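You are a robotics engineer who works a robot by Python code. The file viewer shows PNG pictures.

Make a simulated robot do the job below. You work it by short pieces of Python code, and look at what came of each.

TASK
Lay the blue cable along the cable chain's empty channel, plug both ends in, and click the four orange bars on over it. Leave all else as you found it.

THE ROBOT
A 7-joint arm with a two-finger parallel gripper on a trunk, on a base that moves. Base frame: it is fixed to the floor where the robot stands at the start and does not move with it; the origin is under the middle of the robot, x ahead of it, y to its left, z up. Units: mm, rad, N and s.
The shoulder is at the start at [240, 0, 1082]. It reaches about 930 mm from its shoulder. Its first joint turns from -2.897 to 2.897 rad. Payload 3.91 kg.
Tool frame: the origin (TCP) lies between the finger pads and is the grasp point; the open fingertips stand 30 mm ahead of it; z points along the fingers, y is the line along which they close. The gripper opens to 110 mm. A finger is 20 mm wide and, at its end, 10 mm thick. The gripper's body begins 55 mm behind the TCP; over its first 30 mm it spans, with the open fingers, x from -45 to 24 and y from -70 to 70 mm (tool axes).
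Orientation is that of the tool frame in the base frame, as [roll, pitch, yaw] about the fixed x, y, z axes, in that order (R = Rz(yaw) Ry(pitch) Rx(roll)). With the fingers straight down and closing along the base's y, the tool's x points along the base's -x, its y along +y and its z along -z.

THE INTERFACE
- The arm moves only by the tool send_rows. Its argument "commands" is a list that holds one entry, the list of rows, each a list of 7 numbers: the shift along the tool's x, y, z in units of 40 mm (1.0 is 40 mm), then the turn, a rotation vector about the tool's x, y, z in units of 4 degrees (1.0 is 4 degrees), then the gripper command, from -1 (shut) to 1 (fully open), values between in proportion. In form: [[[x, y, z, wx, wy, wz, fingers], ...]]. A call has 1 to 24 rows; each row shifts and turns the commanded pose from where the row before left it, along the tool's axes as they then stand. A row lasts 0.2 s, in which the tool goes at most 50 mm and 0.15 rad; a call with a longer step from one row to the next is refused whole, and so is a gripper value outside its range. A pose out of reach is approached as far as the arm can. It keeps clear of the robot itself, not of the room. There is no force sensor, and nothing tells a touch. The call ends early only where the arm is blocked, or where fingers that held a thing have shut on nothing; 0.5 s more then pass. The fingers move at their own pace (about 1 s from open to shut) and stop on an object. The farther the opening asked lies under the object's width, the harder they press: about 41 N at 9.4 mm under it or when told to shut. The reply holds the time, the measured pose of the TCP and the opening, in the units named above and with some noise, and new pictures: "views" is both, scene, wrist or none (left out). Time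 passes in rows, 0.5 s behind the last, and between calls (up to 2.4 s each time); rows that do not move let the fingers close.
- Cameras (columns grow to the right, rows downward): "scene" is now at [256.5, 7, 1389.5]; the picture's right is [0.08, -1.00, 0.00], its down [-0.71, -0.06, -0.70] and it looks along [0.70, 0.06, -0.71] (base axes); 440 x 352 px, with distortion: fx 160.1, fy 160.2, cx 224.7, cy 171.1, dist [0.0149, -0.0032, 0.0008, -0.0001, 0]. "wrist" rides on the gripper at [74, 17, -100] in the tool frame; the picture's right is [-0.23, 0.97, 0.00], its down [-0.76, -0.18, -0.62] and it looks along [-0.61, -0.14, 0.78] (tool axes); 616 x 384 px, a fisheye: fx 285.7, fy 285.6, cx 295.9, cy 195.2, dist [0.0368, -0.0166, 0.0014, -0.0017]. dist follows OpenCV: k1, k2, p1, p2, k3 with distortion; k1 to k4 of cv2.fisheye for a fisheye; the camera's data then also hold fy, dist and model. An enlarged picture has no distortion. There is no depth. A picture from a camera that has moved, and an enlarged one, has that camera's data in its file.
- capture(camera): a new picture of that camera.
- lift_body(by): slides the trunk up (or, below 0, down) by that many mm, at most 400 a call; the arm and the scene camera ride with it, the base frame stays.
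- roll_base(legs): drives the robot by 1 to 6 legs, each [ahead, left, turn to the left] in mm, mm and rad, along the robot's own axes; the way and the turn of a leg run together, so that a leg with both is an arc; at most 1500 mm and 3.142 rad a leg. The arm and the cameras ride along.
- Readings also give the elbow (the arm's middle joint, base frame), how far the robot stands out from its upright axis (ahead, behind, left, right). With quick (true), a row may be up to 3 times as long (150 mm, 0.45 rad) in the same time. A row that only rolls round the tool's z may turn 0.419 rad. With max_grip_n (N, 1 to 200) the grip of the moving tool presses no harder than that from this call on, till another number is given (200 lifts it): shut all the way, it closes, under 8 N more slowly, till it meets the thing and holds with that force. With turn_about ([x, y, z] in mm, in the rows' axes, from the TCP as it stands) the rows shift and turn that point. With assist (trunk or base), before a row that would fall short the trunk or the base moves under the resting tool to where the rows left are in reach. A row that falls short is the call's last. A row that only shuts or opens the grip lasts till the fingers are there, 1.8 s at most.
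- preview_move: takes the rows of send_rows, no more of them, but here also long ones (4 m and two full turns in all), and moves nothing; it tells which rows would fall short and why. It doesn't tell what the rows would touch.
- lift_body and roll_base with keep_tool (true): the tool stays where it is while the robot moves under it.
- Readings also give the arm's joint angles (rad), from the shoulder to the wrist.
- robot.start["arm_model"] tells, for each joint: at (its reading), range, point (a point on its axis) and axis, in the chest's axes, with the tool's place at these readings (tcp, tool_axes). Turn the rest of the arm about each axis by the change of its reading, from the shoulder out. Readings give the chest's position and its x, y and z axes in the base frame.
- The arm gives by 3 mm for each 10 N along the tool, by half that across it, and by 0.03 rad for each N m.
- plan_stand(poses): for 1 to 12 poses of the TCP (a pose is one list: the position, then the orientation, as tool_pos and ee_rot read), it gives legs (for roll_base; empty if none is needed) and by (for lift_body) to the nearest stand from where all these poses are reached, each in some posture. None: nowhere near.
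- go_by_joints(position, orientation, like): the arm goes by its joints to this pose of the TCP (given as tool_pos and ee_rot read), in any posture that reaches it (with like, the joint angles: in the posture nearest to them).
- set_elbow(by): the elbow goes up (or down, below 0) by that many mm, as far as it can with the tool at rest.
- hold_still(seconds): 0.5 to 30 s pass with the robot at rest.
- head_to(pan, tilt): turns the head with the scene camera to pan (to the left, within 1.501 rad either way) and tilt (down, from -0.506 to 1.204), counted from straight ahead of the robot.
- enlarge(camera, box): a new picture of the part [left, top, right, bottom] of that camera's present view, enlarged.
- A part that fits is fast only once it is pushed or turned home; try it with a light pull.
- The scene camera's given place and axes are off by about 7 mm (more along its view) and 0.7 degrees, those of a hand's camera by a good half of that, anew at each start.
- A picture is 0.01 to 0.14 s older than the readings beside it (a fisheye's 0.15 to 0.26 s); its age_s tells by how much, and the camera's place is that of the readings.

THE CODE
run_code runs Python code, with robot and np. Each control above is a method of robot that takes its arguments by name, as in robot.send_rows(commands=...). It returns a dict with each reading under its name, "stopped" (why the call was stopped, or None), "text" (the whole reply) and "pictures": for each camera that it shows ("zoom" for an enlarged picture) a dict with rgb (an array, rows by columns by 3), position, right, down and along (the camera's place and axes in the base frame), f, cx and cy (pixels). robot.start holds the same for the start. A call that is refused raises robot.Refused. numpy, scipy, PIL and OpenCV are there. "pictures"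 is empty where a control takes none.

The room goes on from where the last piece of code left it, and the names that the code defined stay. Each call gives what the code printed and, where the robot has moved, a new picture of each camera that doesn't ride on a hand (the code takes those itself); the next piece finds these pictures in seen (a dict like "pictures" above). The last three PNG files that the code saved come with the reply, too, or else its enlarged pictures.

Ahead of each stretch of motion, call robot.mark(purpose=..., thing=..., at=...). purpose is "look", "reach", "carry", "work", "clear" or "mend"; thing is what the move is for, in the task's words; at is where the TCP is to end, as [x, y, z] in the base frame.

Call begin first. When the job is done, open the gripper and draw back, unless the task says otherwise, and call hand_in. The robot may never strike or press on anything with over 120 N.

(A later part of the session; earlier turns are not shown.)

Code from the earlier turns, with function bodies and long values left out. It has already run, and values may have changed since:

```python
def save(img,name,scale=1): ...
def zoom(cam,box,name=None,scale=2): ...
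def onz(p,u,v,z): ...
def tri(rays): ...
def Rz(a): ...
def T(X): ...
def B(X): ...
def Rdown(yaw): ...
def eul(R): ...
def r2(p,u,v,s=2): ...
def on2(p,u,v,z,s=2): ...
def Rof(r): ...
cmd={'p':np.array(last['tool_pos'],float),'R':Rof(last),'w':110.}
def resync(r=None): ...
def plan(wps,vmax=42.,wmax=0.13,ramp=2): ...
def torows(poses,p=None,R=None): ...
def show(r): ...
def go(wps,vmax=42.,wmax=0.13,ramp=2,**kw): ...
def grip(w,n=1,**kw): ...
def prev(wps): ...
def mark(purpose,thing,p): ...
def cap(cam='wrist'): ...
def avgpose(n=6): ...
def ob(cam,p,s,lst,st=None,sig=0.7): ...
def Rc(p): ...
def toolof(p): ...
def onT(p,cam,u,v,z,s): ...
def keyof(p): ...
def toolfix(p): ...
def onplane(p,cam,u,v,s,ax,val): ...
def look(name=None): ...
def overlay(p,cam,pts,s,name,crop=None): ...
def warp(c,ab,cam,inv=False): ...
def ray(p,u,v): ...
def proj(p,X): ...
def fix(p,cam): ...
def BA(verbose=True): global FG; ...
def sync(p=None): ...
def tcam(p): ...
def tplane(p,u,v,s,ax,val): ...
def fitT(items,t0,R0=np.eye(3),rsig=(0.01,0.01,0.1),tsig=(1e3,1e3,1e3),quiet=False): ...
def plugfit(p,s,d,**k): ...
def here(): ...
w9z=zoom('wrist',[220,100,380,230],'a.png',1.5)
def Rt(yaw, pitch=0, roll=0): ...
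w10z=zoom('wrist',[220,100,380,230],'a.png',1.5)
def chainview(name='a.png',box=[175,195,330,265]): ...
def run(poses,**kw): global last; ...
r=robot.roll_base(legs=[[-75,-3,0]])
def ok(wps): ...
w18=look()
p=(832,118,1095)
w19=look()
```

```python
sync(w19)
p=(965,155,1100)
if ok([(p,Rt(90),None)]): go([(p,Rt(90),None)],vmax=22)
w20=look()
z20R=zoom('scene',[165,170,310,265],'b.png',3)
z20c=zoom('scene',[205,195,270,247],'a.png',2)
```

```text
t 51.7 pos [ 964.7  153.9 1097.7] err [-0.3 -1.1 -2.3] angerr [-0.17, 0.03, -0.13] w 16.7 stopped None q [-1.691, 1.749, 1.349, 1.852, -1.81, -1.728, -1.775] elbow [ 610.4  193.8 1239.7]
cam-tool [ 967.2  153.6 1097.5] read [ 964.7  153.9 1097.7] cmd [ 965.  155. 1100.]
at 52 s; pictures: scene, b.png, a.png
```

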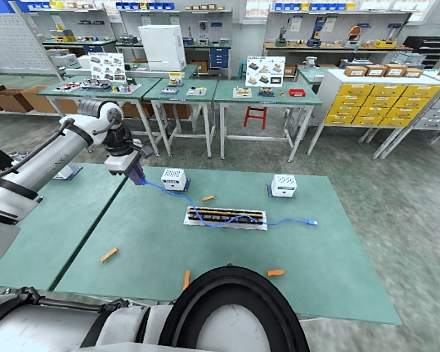

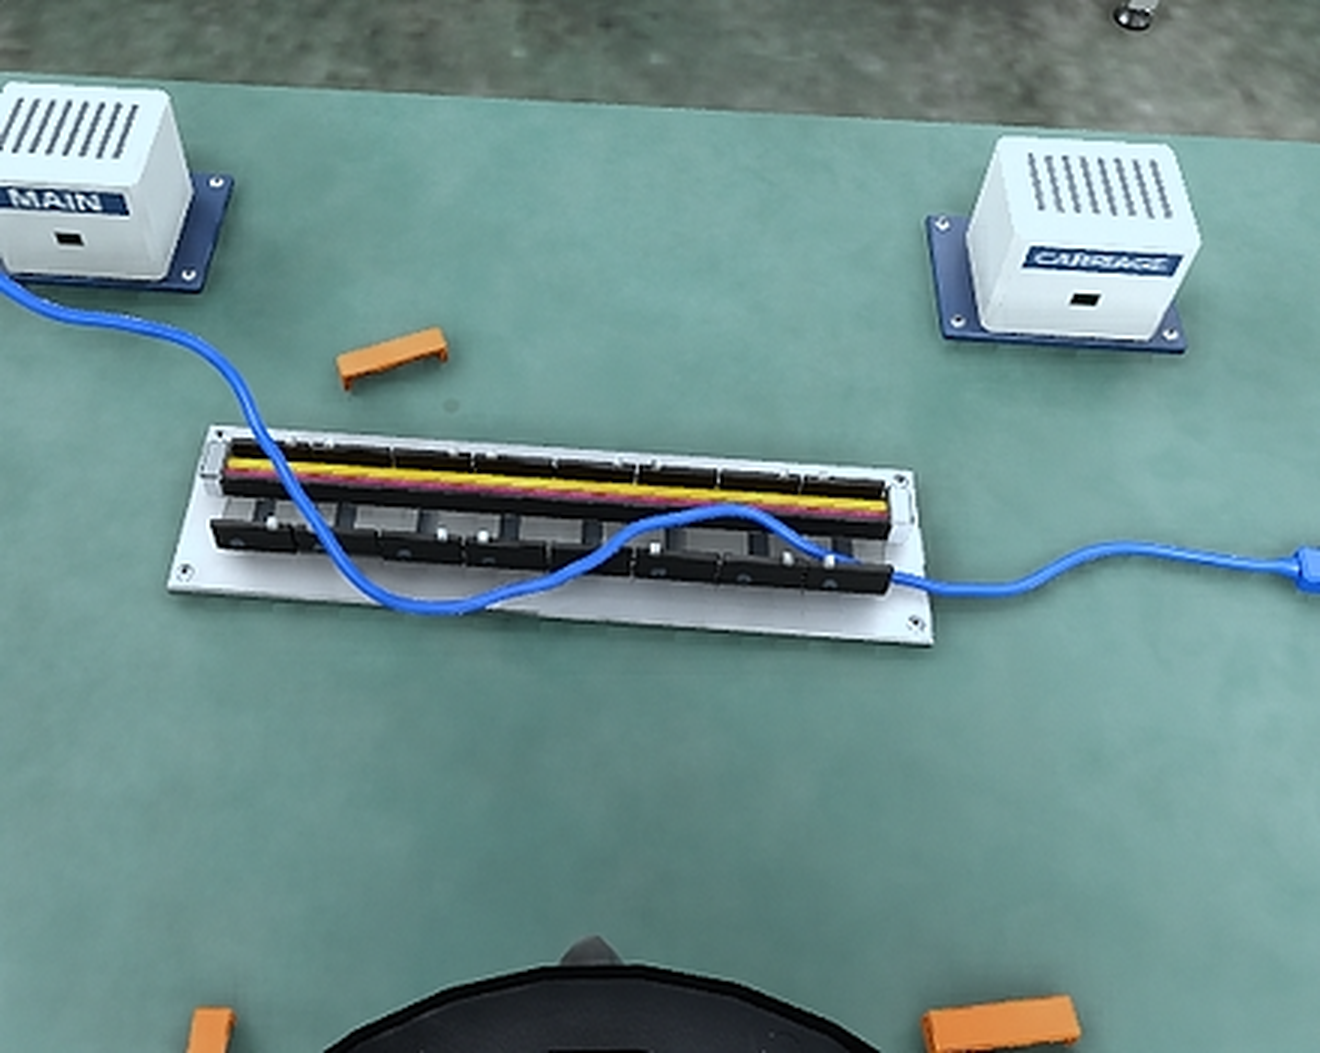

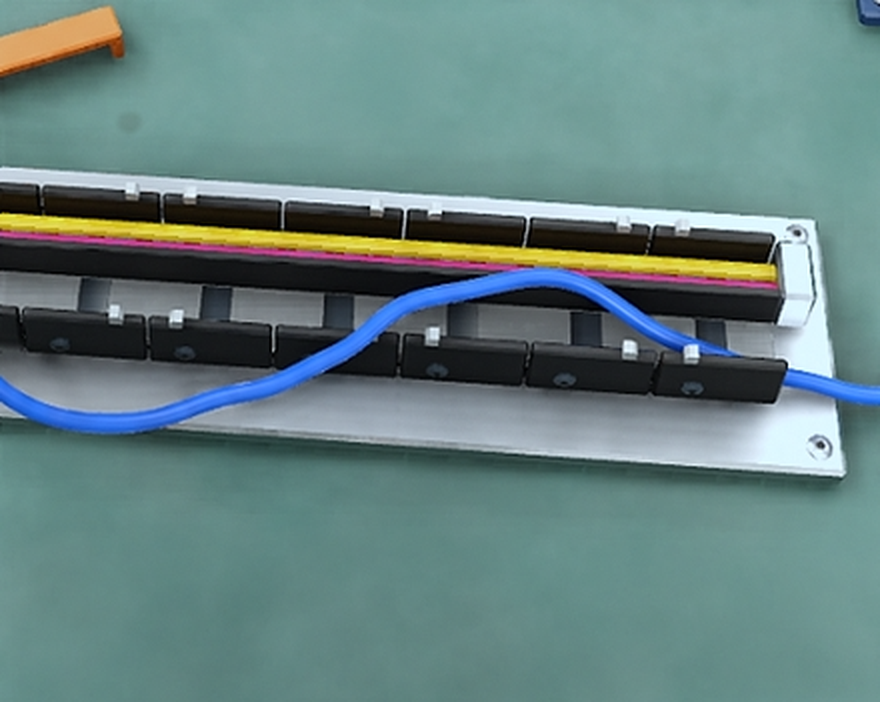

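```python
sync(w20)
p=(1150,143,1085)
wp=[((1060,168,1093),Rt(80),None),(p,Rt(70),None)]
if ok(wp): go(wp,vmax=25)
w21=look()
z21R=zoom('scene',[165,160,330,265],'b.png',3)
z21c=zoom('scene',[195,190,270,247],'a.png',3)
```

```text
t 54.1 pos [1148.5  142.7 1086.5] err [-1.5 -0.3  1.5] angerr [-0.11, 0.2, 0.22] w 16.7 stopped None q [-1.162, 1.74, 1.463, 1.251, -1.703, -1.728, -1.34] elbow [ 792.   150.8 1231.6]
cam-tool [1150.   141.5 1086.2] read [1148.5  142.7 1086.5] cmd [1150.  143. 1085.]
at 54 s; pictures: scene, b.png, a.png
```

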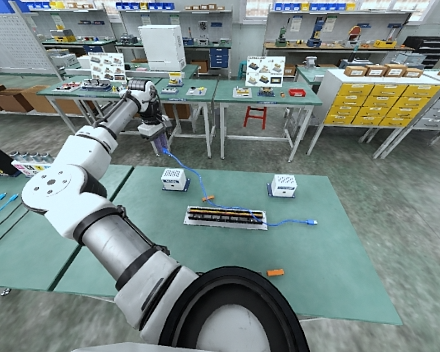

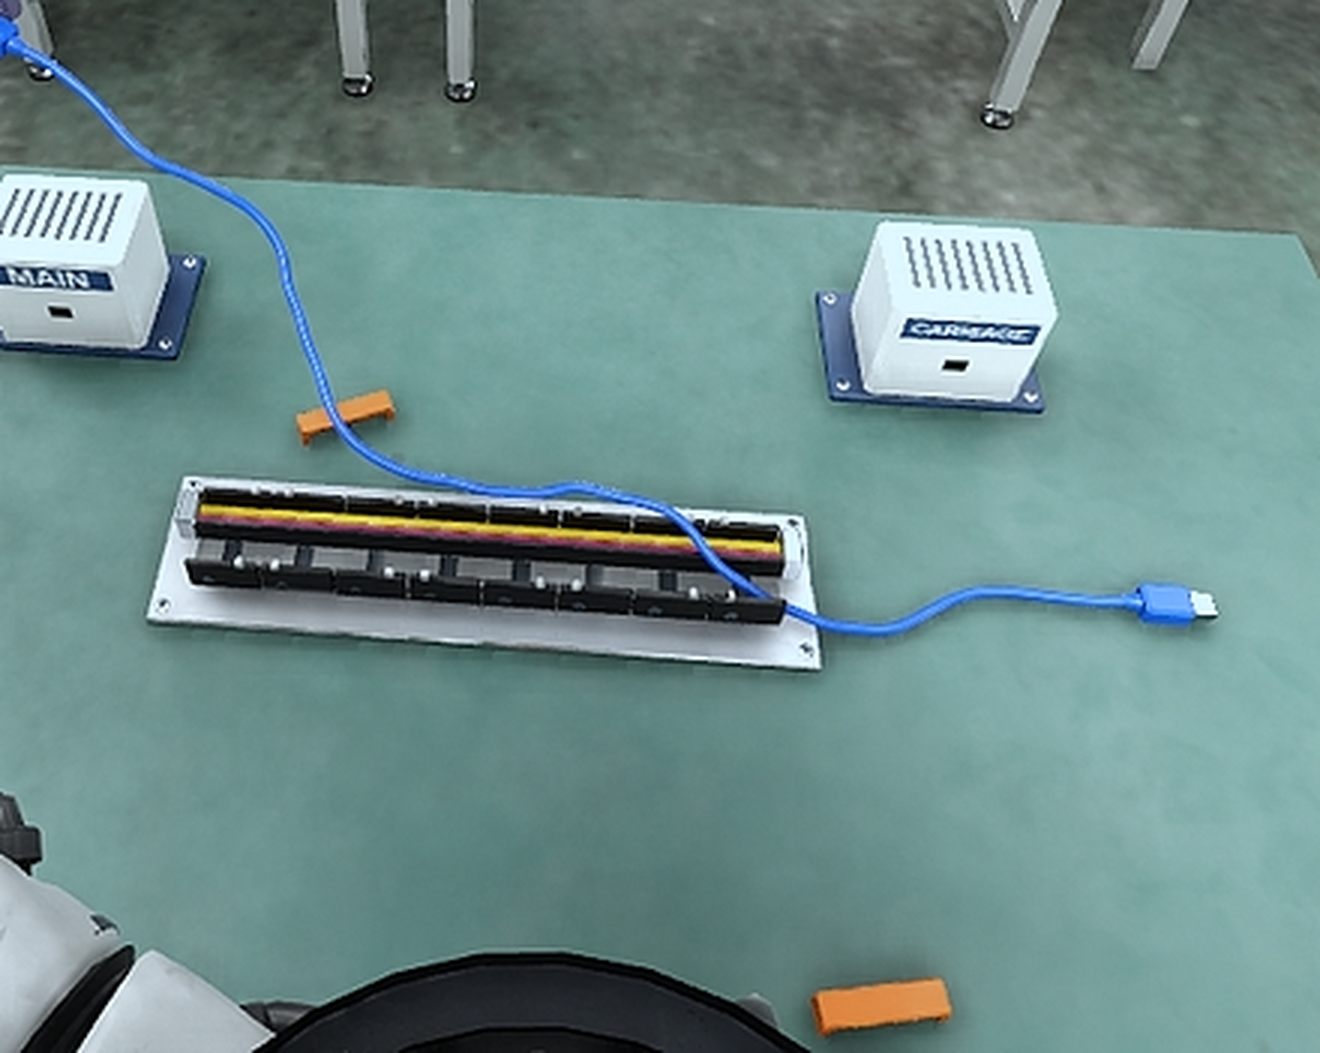

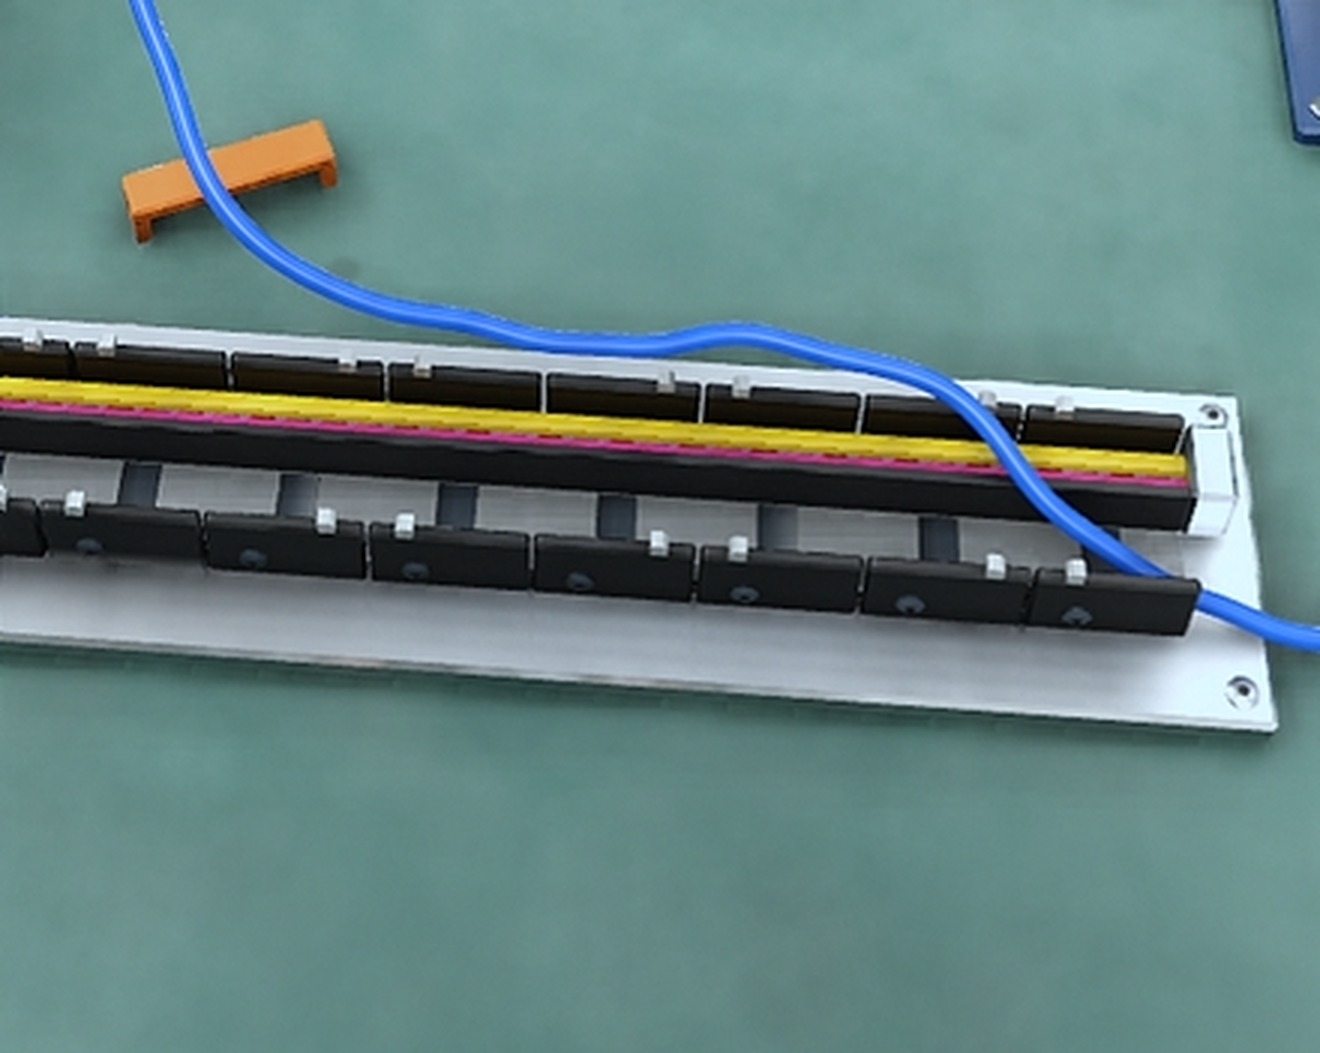

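```python
sync(w21)
wp=[((1062,185,1030),Rt(80),None)]
if ok(wp): go(wp,vmax=22)
w22=look()
z22c=zoom('scene',[170,180,270,250],'a.png',3)
```

```text
t 56.0 pos [1063.2  185.4 1029.4] err [ 1.2  0.4 -0.6] angerr [-0.24, -0.05, -0.32] w 16.7 stopped None q [-1.435, 1.658, 1.489, 1.525, -1.66, -1.656, -1.496] elbow [ 704.2  188.1 1203.1]
cam-tool [1065.2  184.9 1030.2] read [1063.2  185.4 1029.4] cmd [1062.  185. 1030.]
at 56 s; pictures: scene, a.png
```

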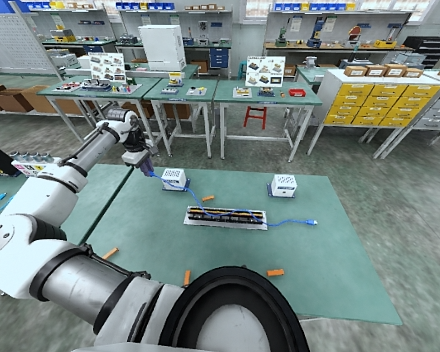

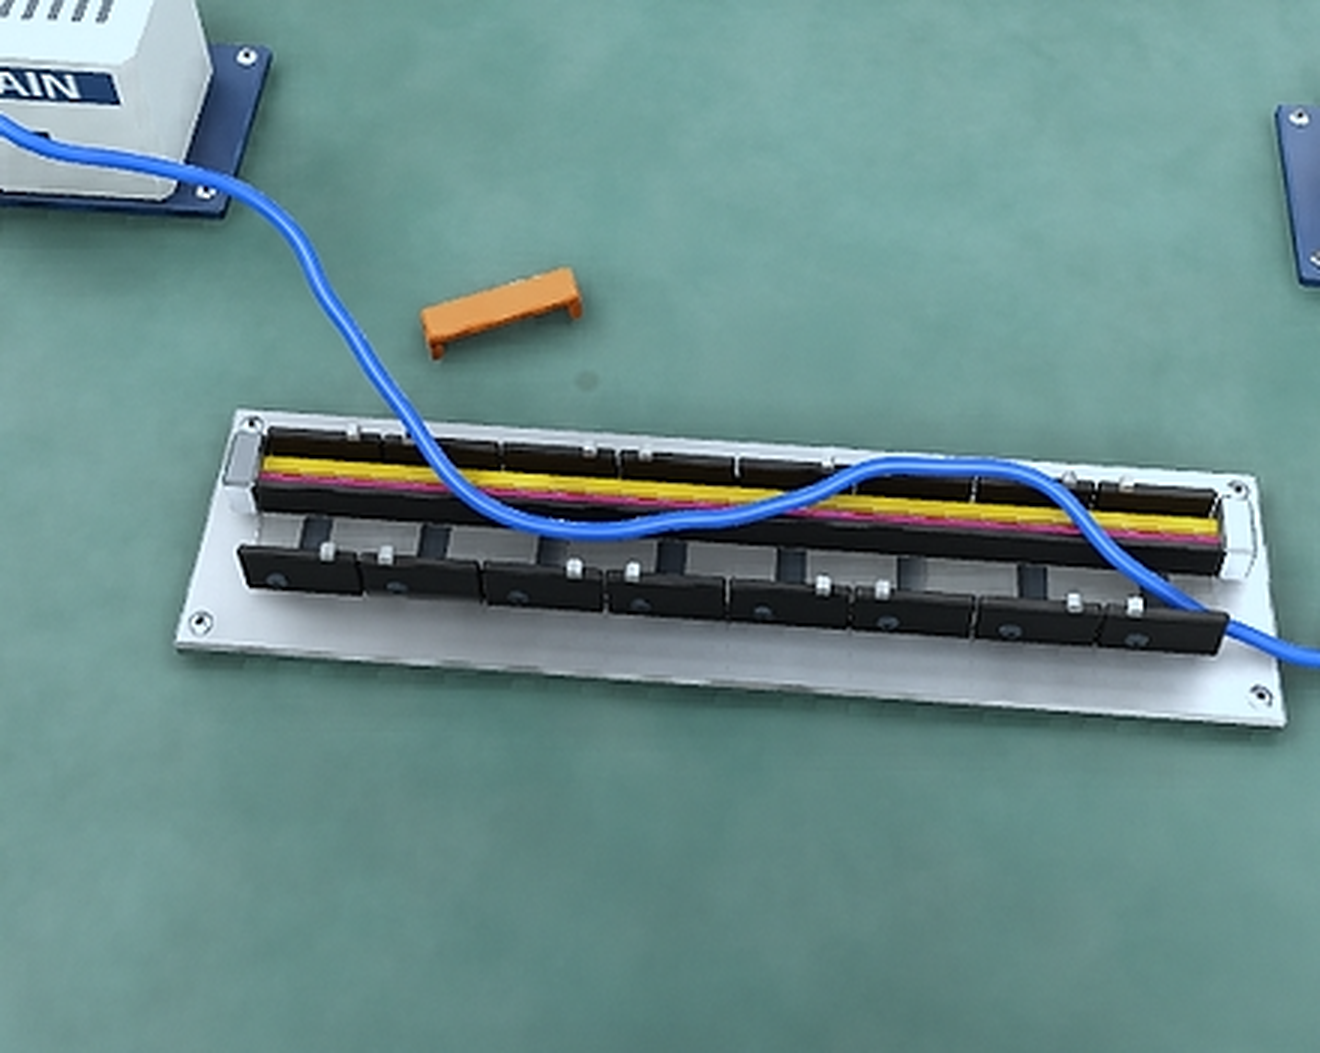

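```python
sync(w22)
wp=[((1052,203,965),Rt(85),None)]
if ok(wp): go(wp,vmax=22)
w23=look()
z23c=zoom('scene',[165,180,270,250],'a.png',3)
z23d=zoom('scene',[185,197,235,237],'b.png',2)
```

```text
t 57.6 pos [1048.5  204.5  966.9] err [-3.5  1.5  1.9] angerr [-0.28, 0.06, -0.05] w 16.7 stopped None q [-1.48, 1.581, 1.576, 1.541, -1.587, -1.567, -1.55] elbow [ 684.7  193.7 1175.1]
cam-tool [1048.9  202.9  966.7] read [1048.5  204.5  966.9] cmd [1052.  203.  965.]
at 58 s; pictures: scene, a.png, b.png
```

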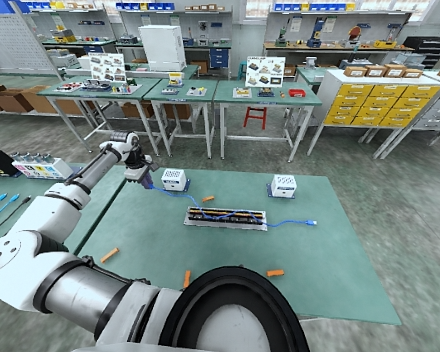

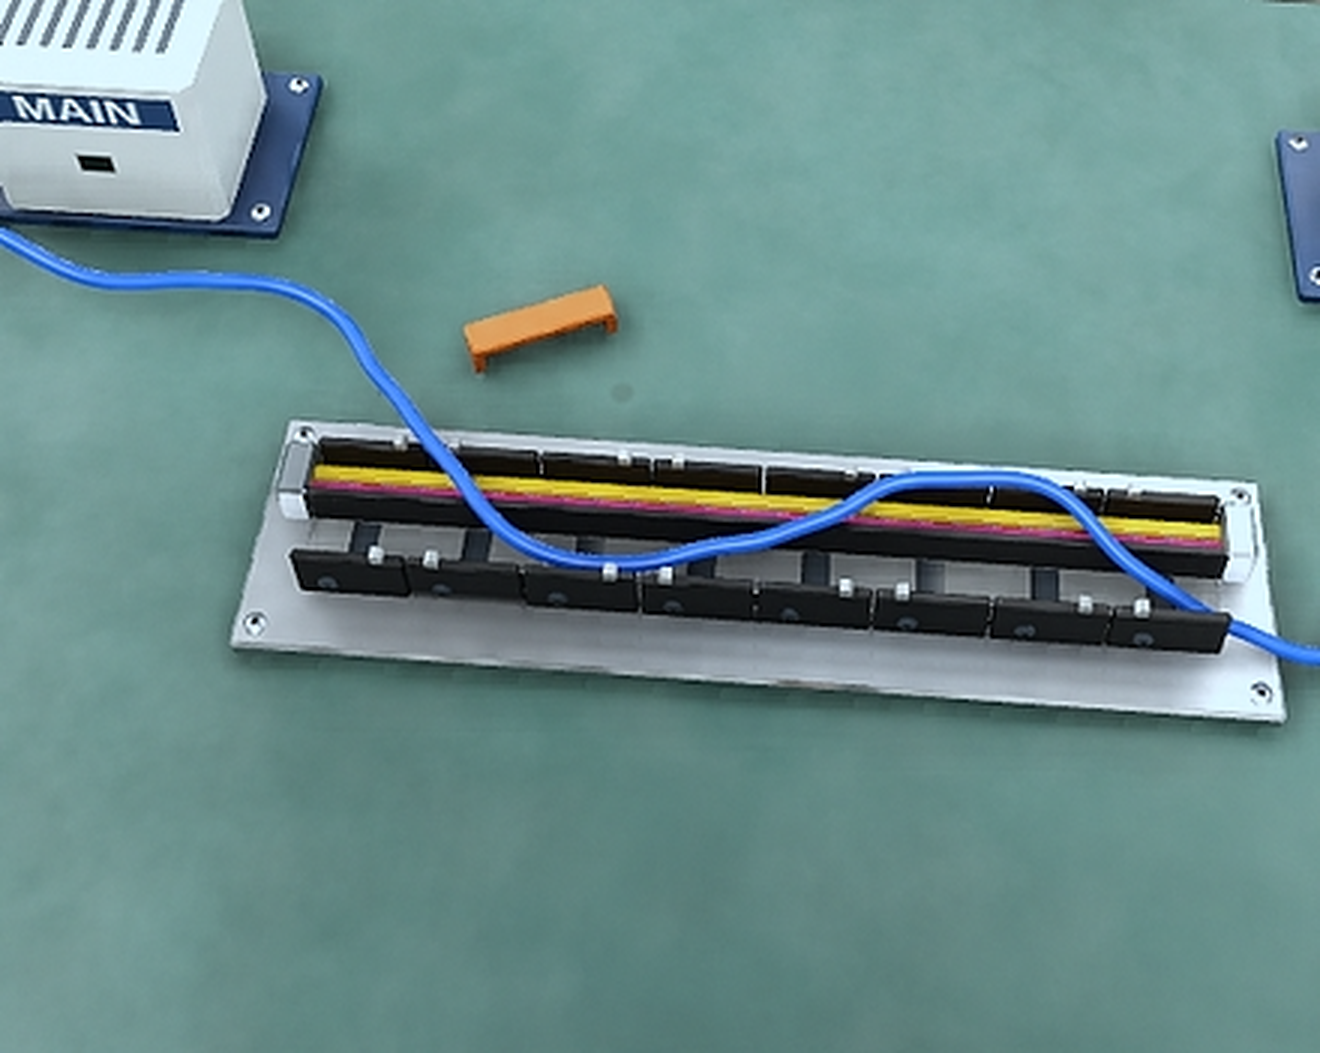

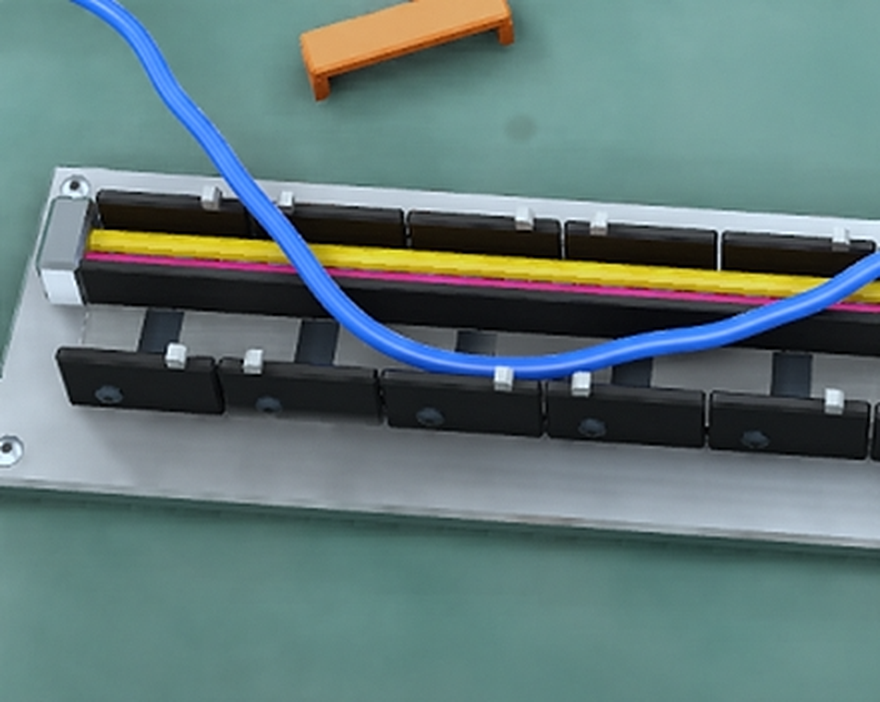

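```python
sync(w23)
wp=[((960,232,925),Rt(95),None),((870,218,895),Rt(108),None)]
if ok(wp): go(wp,vmax=22)
w24=look()
z24c=zoom('scene',[130,180,290,280],'a.png',3)
z24d=zoom('scene',[175,197,235,245],'b.png',2)
```

```text
t 60.4 pos [870.6 216.7 896.2] err [ 0.6 -1.3  1.2] angerr [-0.61, 0.38, -0.02] w 16.7 stopped None q [-1.967, 1.511, 1.702, 1.955, -1.475, -1.477, -1.885] elbow [ 513.4  183.7 1138.8]
cam-tool [870.6 217.1 896.3] read [870.6 216.7 896.2] cmd [870. 218. 895.]
at 60 s; pictures: scene, a.png, b.png
```

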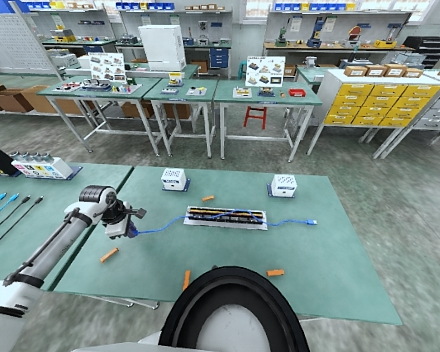

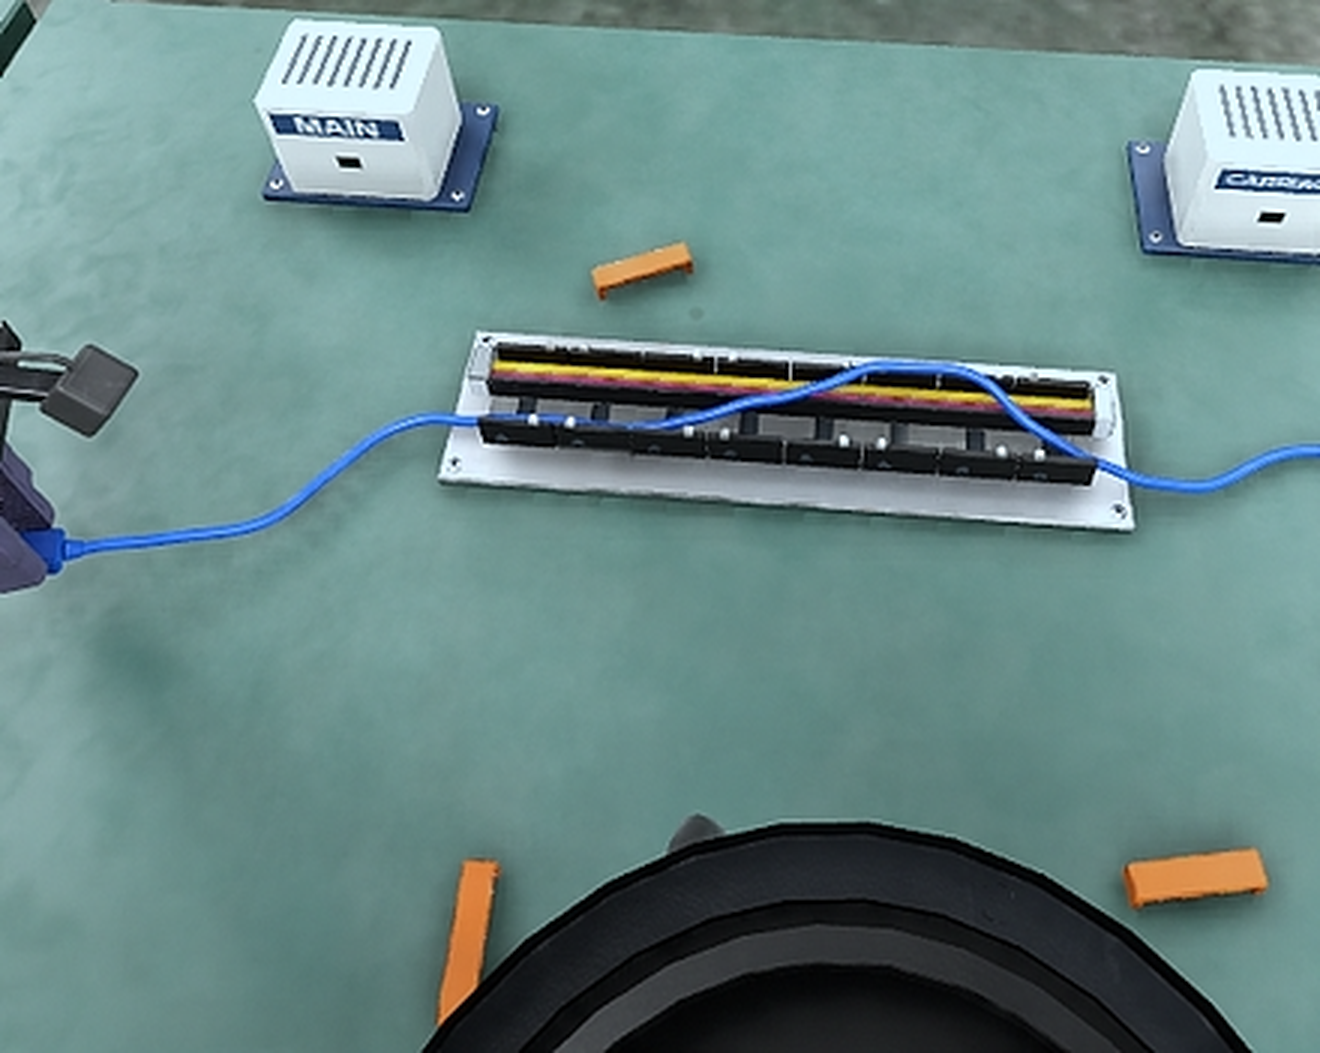

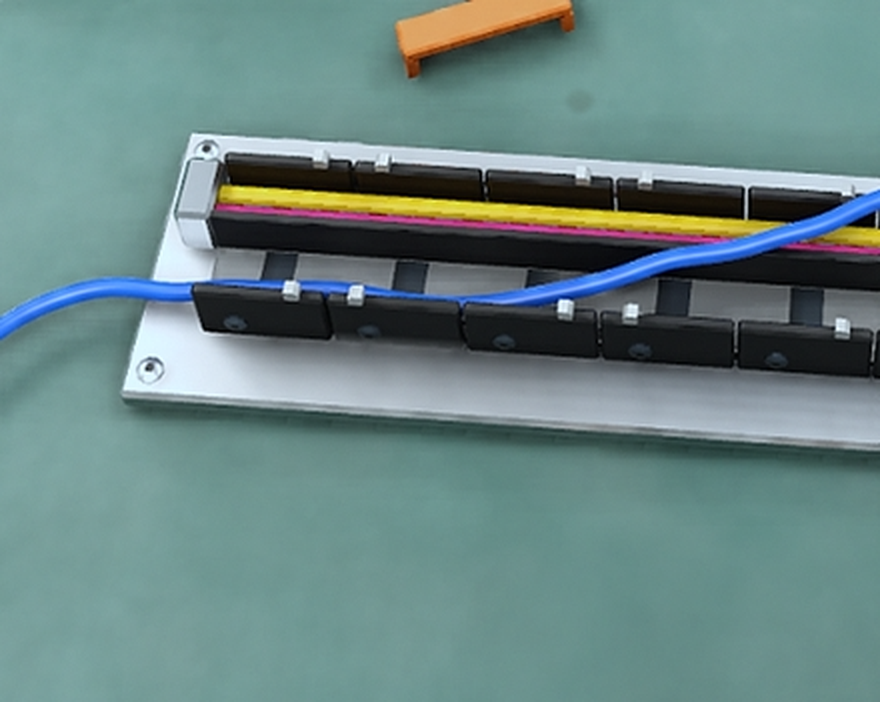

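```python
w24z=zoom('wrist',[220,100,380,230],'a.png',1.5)
plugfit(w9z,1.5,dict(rl=(315,409),rr=(479,378),el=(309,379),er=(473,346),sl=(292,407),sr=(503,367),tl=(425,699),fl=(381,616),bl=(315,323),br=(470,290)))
plugfit(w10z,1.5,dict(rl=(318,311),rr=(469,280),el=(311,287),er=(462,252),sl=(296,313),sr=(491,269),fl=(370,543),br=(470,239)),rsig=(.01,1,.02))
```

```text
fit t [-1.16, -0.23, 24.82] rot deg [0.01, 0.64, 0.28] sd [0.3 0.1 0.5] [0.4 0.3 0.2] res [-0.4  2.2 -0.   0.8  0.2  0.5  0.2  0.1  0.6 -1.5 -0.7 -3.1  0.3  0.7 -1.4 -0.5  0.6  0.3  0.5  0.6]
fit t [-0.34, -0.31, 34.74] rot deg [0.06, -17.57, 0.03] sd [0.3 0.1 0.6] [0.5 0.8 0.3] res [-2.3  0.4 -0.7 -1.   0.8 -0.7  1.5  0.6  0.2 -0.3 -0.1  1.1  0.9 -0.2 -0.4  0.1]
at 60 s; pictures: a.png
```

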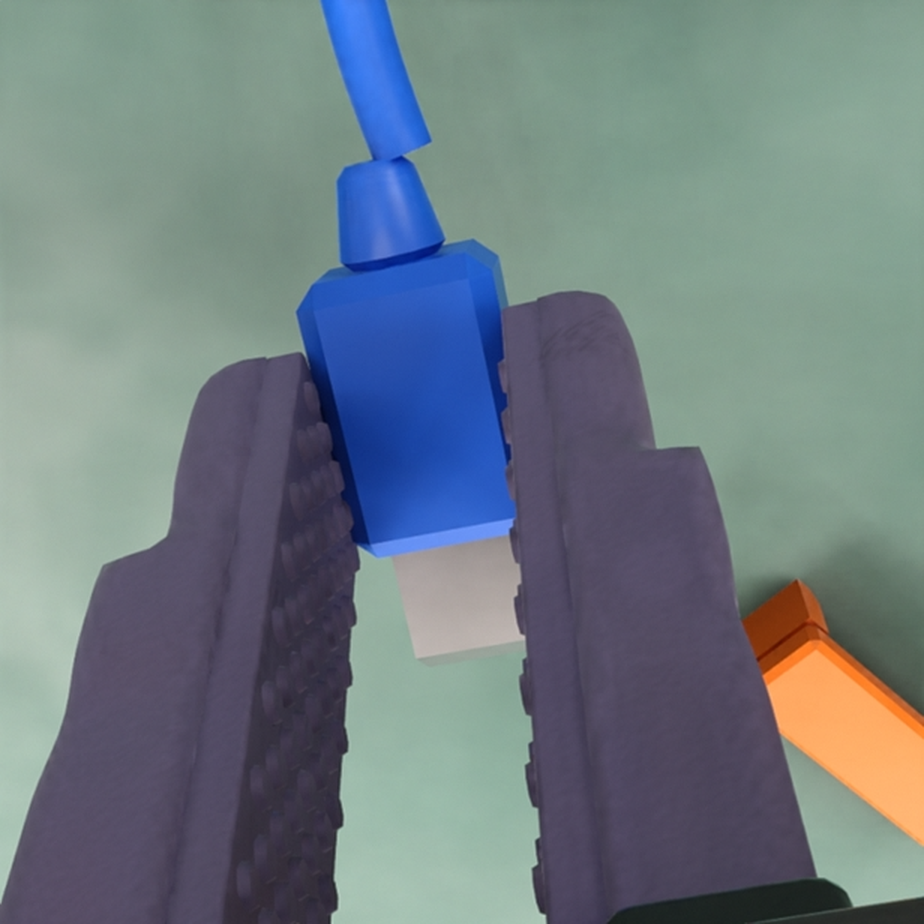

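```python
w24y=zoom('wrist',[240,70,340,150],'a.png',1.2)
z24e=zoom('scene',[118,215,158,247],'b.png',2)
z24f=zoom('scene',[265,200,325,248],'c.png',2)
```

```text
at 60 s; pictures: a.png, b.png, c.png
```

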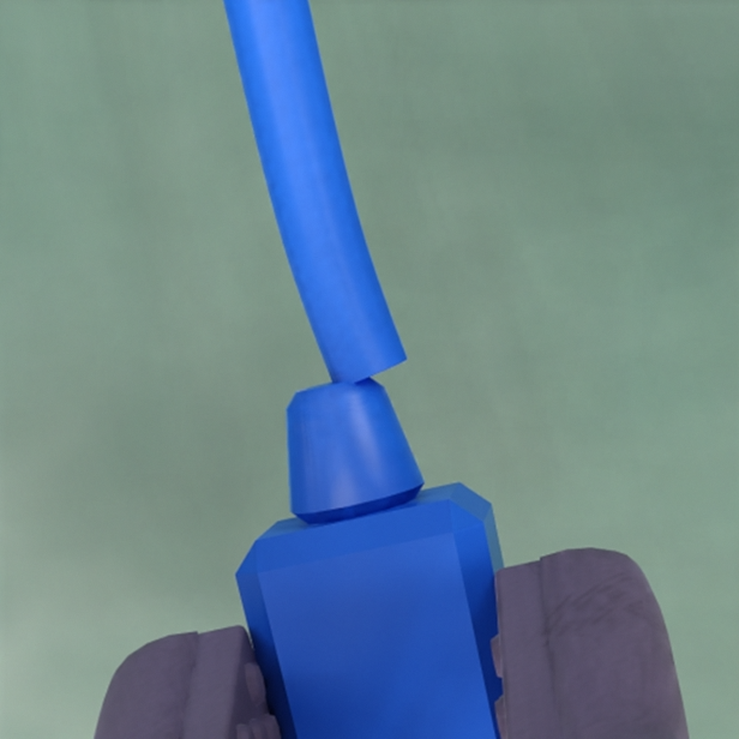

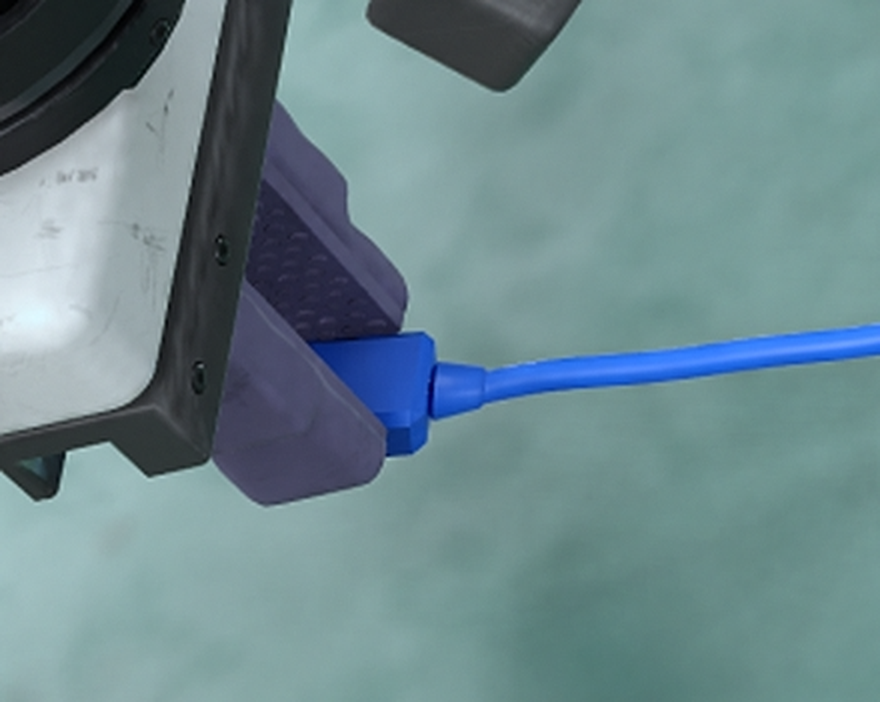

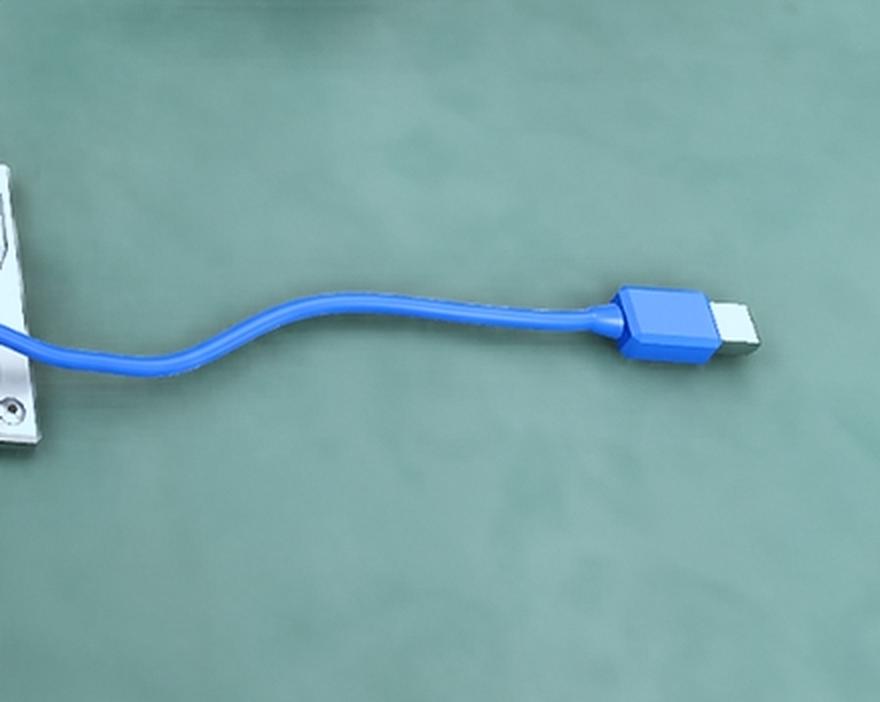

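```python
sync(w24)
R=Rt(103,-17); c=np.array([900,223,825.5]); p=c-T(R@np.array([-0.3,0,34.]))
print(p)
mark('carry','blue cable',p)
wp=[(p+[-2,0,10],R,None),(p,R,None)]
if ok(wp): go(wp,vmax=18,wmax=0.1)
mark('clear','blue cable (left plug)',p+[0,0,60])
grip(40)
w25=look('b.png')
z25=zoom('scene',[120,180,330,290],'a.png',3)
z25c=zoom('scene',[205,192,275,248],'c.png',3)
```

```text
[897.8 232.4 858.1]
t 62.1 pos [897.3 232.2 857.6] err [-0.5 -0.2 -0.5] angerr [0.02, 0.09, -0.15] w 16.7 stopped None q [-1.894, 1.375, 1.681, 1.662, -1.662, -1.478, -1.564] elbow [ 539.9  186.  1096.3]
t 62.8 pos [897.7 234.2 856.2] err [-0.1  1.8 -1.9] angerr [-0.32, 0.02, -0.03] w 39.8 stopped None q [-1.892, 1.37, 1.681, 1.655, -1.667, -1.482, -1.557] elbow [ 542.6  184.  1092.9]
cam-tool [900.5 232.  856.5] read [897.7 234.2 856.2] cmd [897.8 232.4 858.1]
at 63 s; pictures: scene, b.png, a.png, c.png
```

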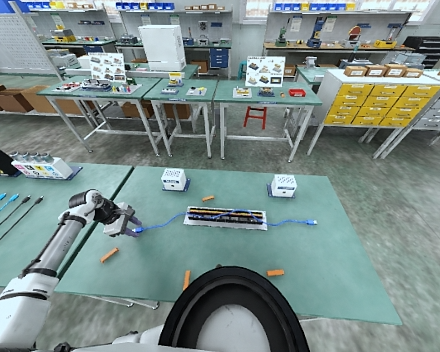

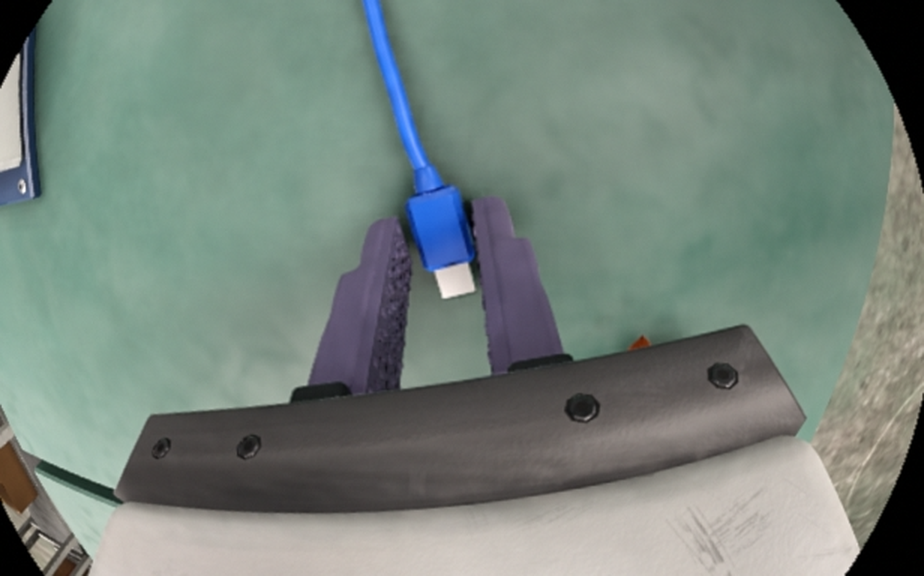

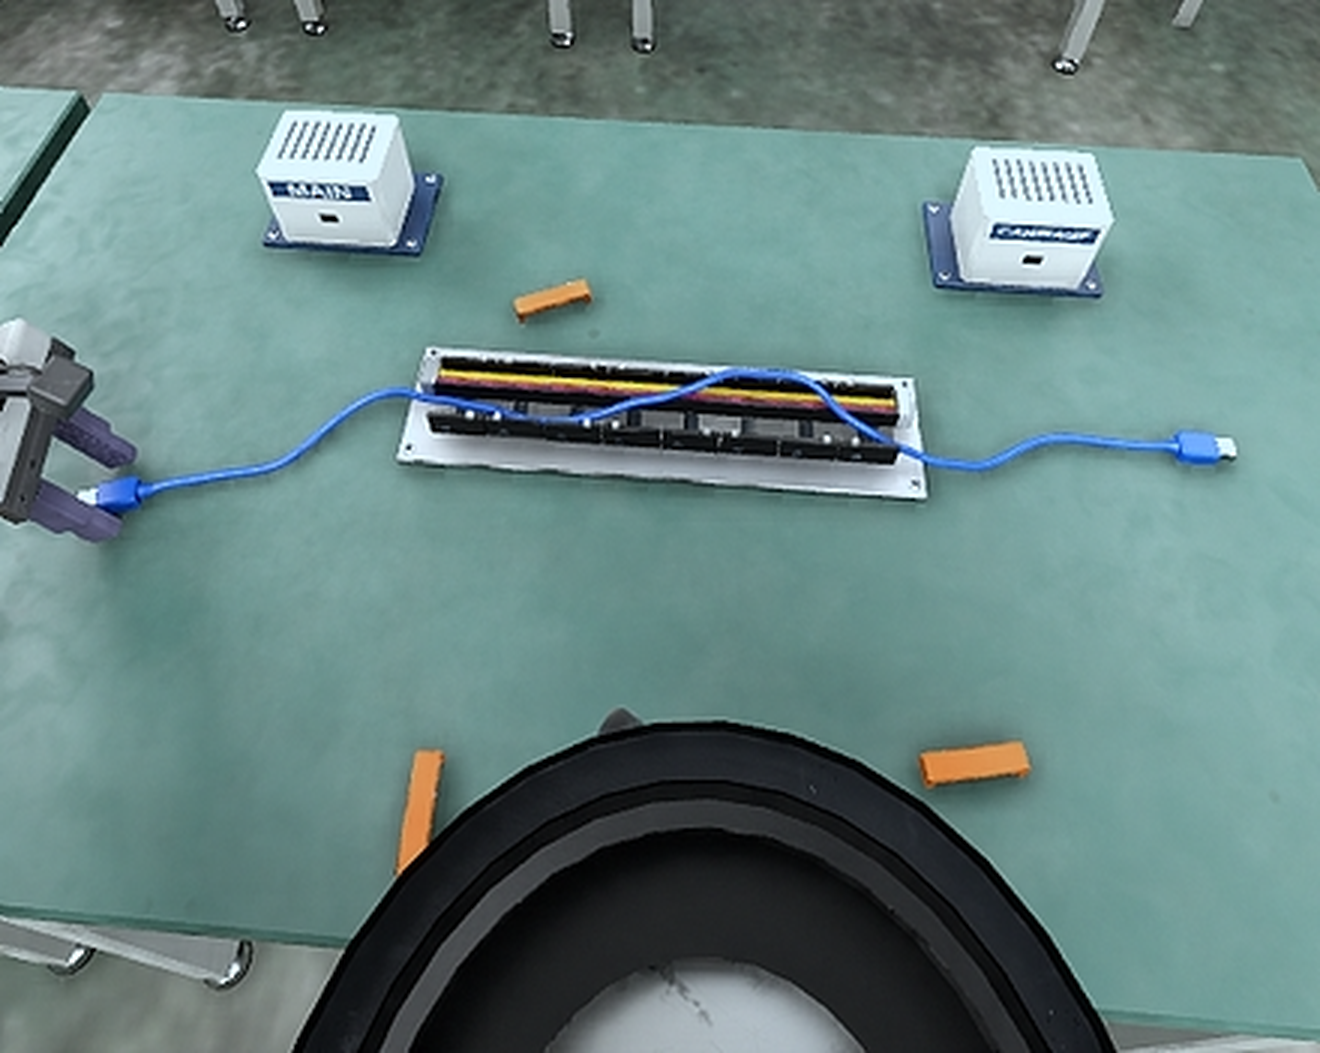

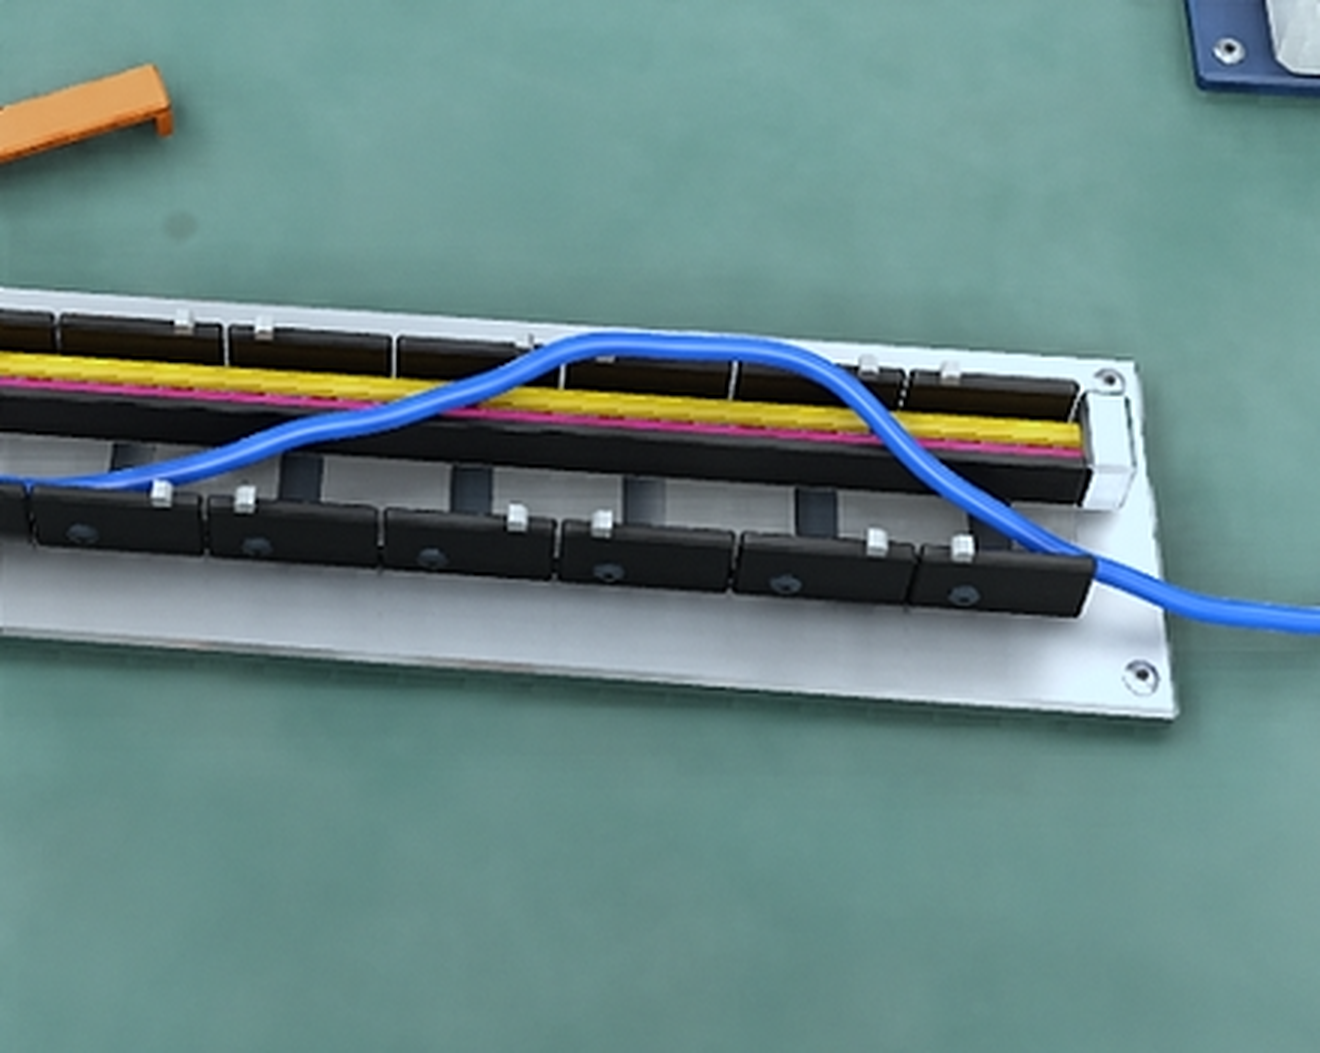

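```python
def go(wps,vmax=42.,wmax=0.13,ramp=2,settle=0,**kw):
    ps=plan(wps,vmax,wmax,ramp); return run(ps+[ps[-1]]*settle,**kw)
sync(w25)
wp=[((898,234,905),Rt(98,-10),40),((940,70,940),Rt(45),10),((974.5,-108,925),Rt(0),0),((974.5,-108,898),Rt(0),0)]
mark('reach','blue cable',(974.5,-108,866))
if ok(wp+[((974.5,-108,866),None,None),((974.5,-275,866),None,None)]): go(wp,wmax=0.145,settle=2)
w26=look('b.png')
w26z=zoom('wrist',[130,40,470,260],'a.png',2)
z26c=zoom('scene',[190,192,270,256],'c.png',3)
```

```text
t 66.5 pos [ 971.5 -106.6  901. ] err [-3.   1.4  3. ] angerr [-0.09, 0.29, 0.09] w 0.1 stopped None q [-1.304, 1.494, 1.728, 2.278, -1.415, -1.503, -0.993] elbow [ 747.6  173.6 1134.4]
cam-tool [ 973.1 -106.2  900.4] read [ 971.5 -106.6  901. ] cmd [ 974.5 -108.   898. ]
at 67 s; pictures: scene, b.png, a.png, c.png
```

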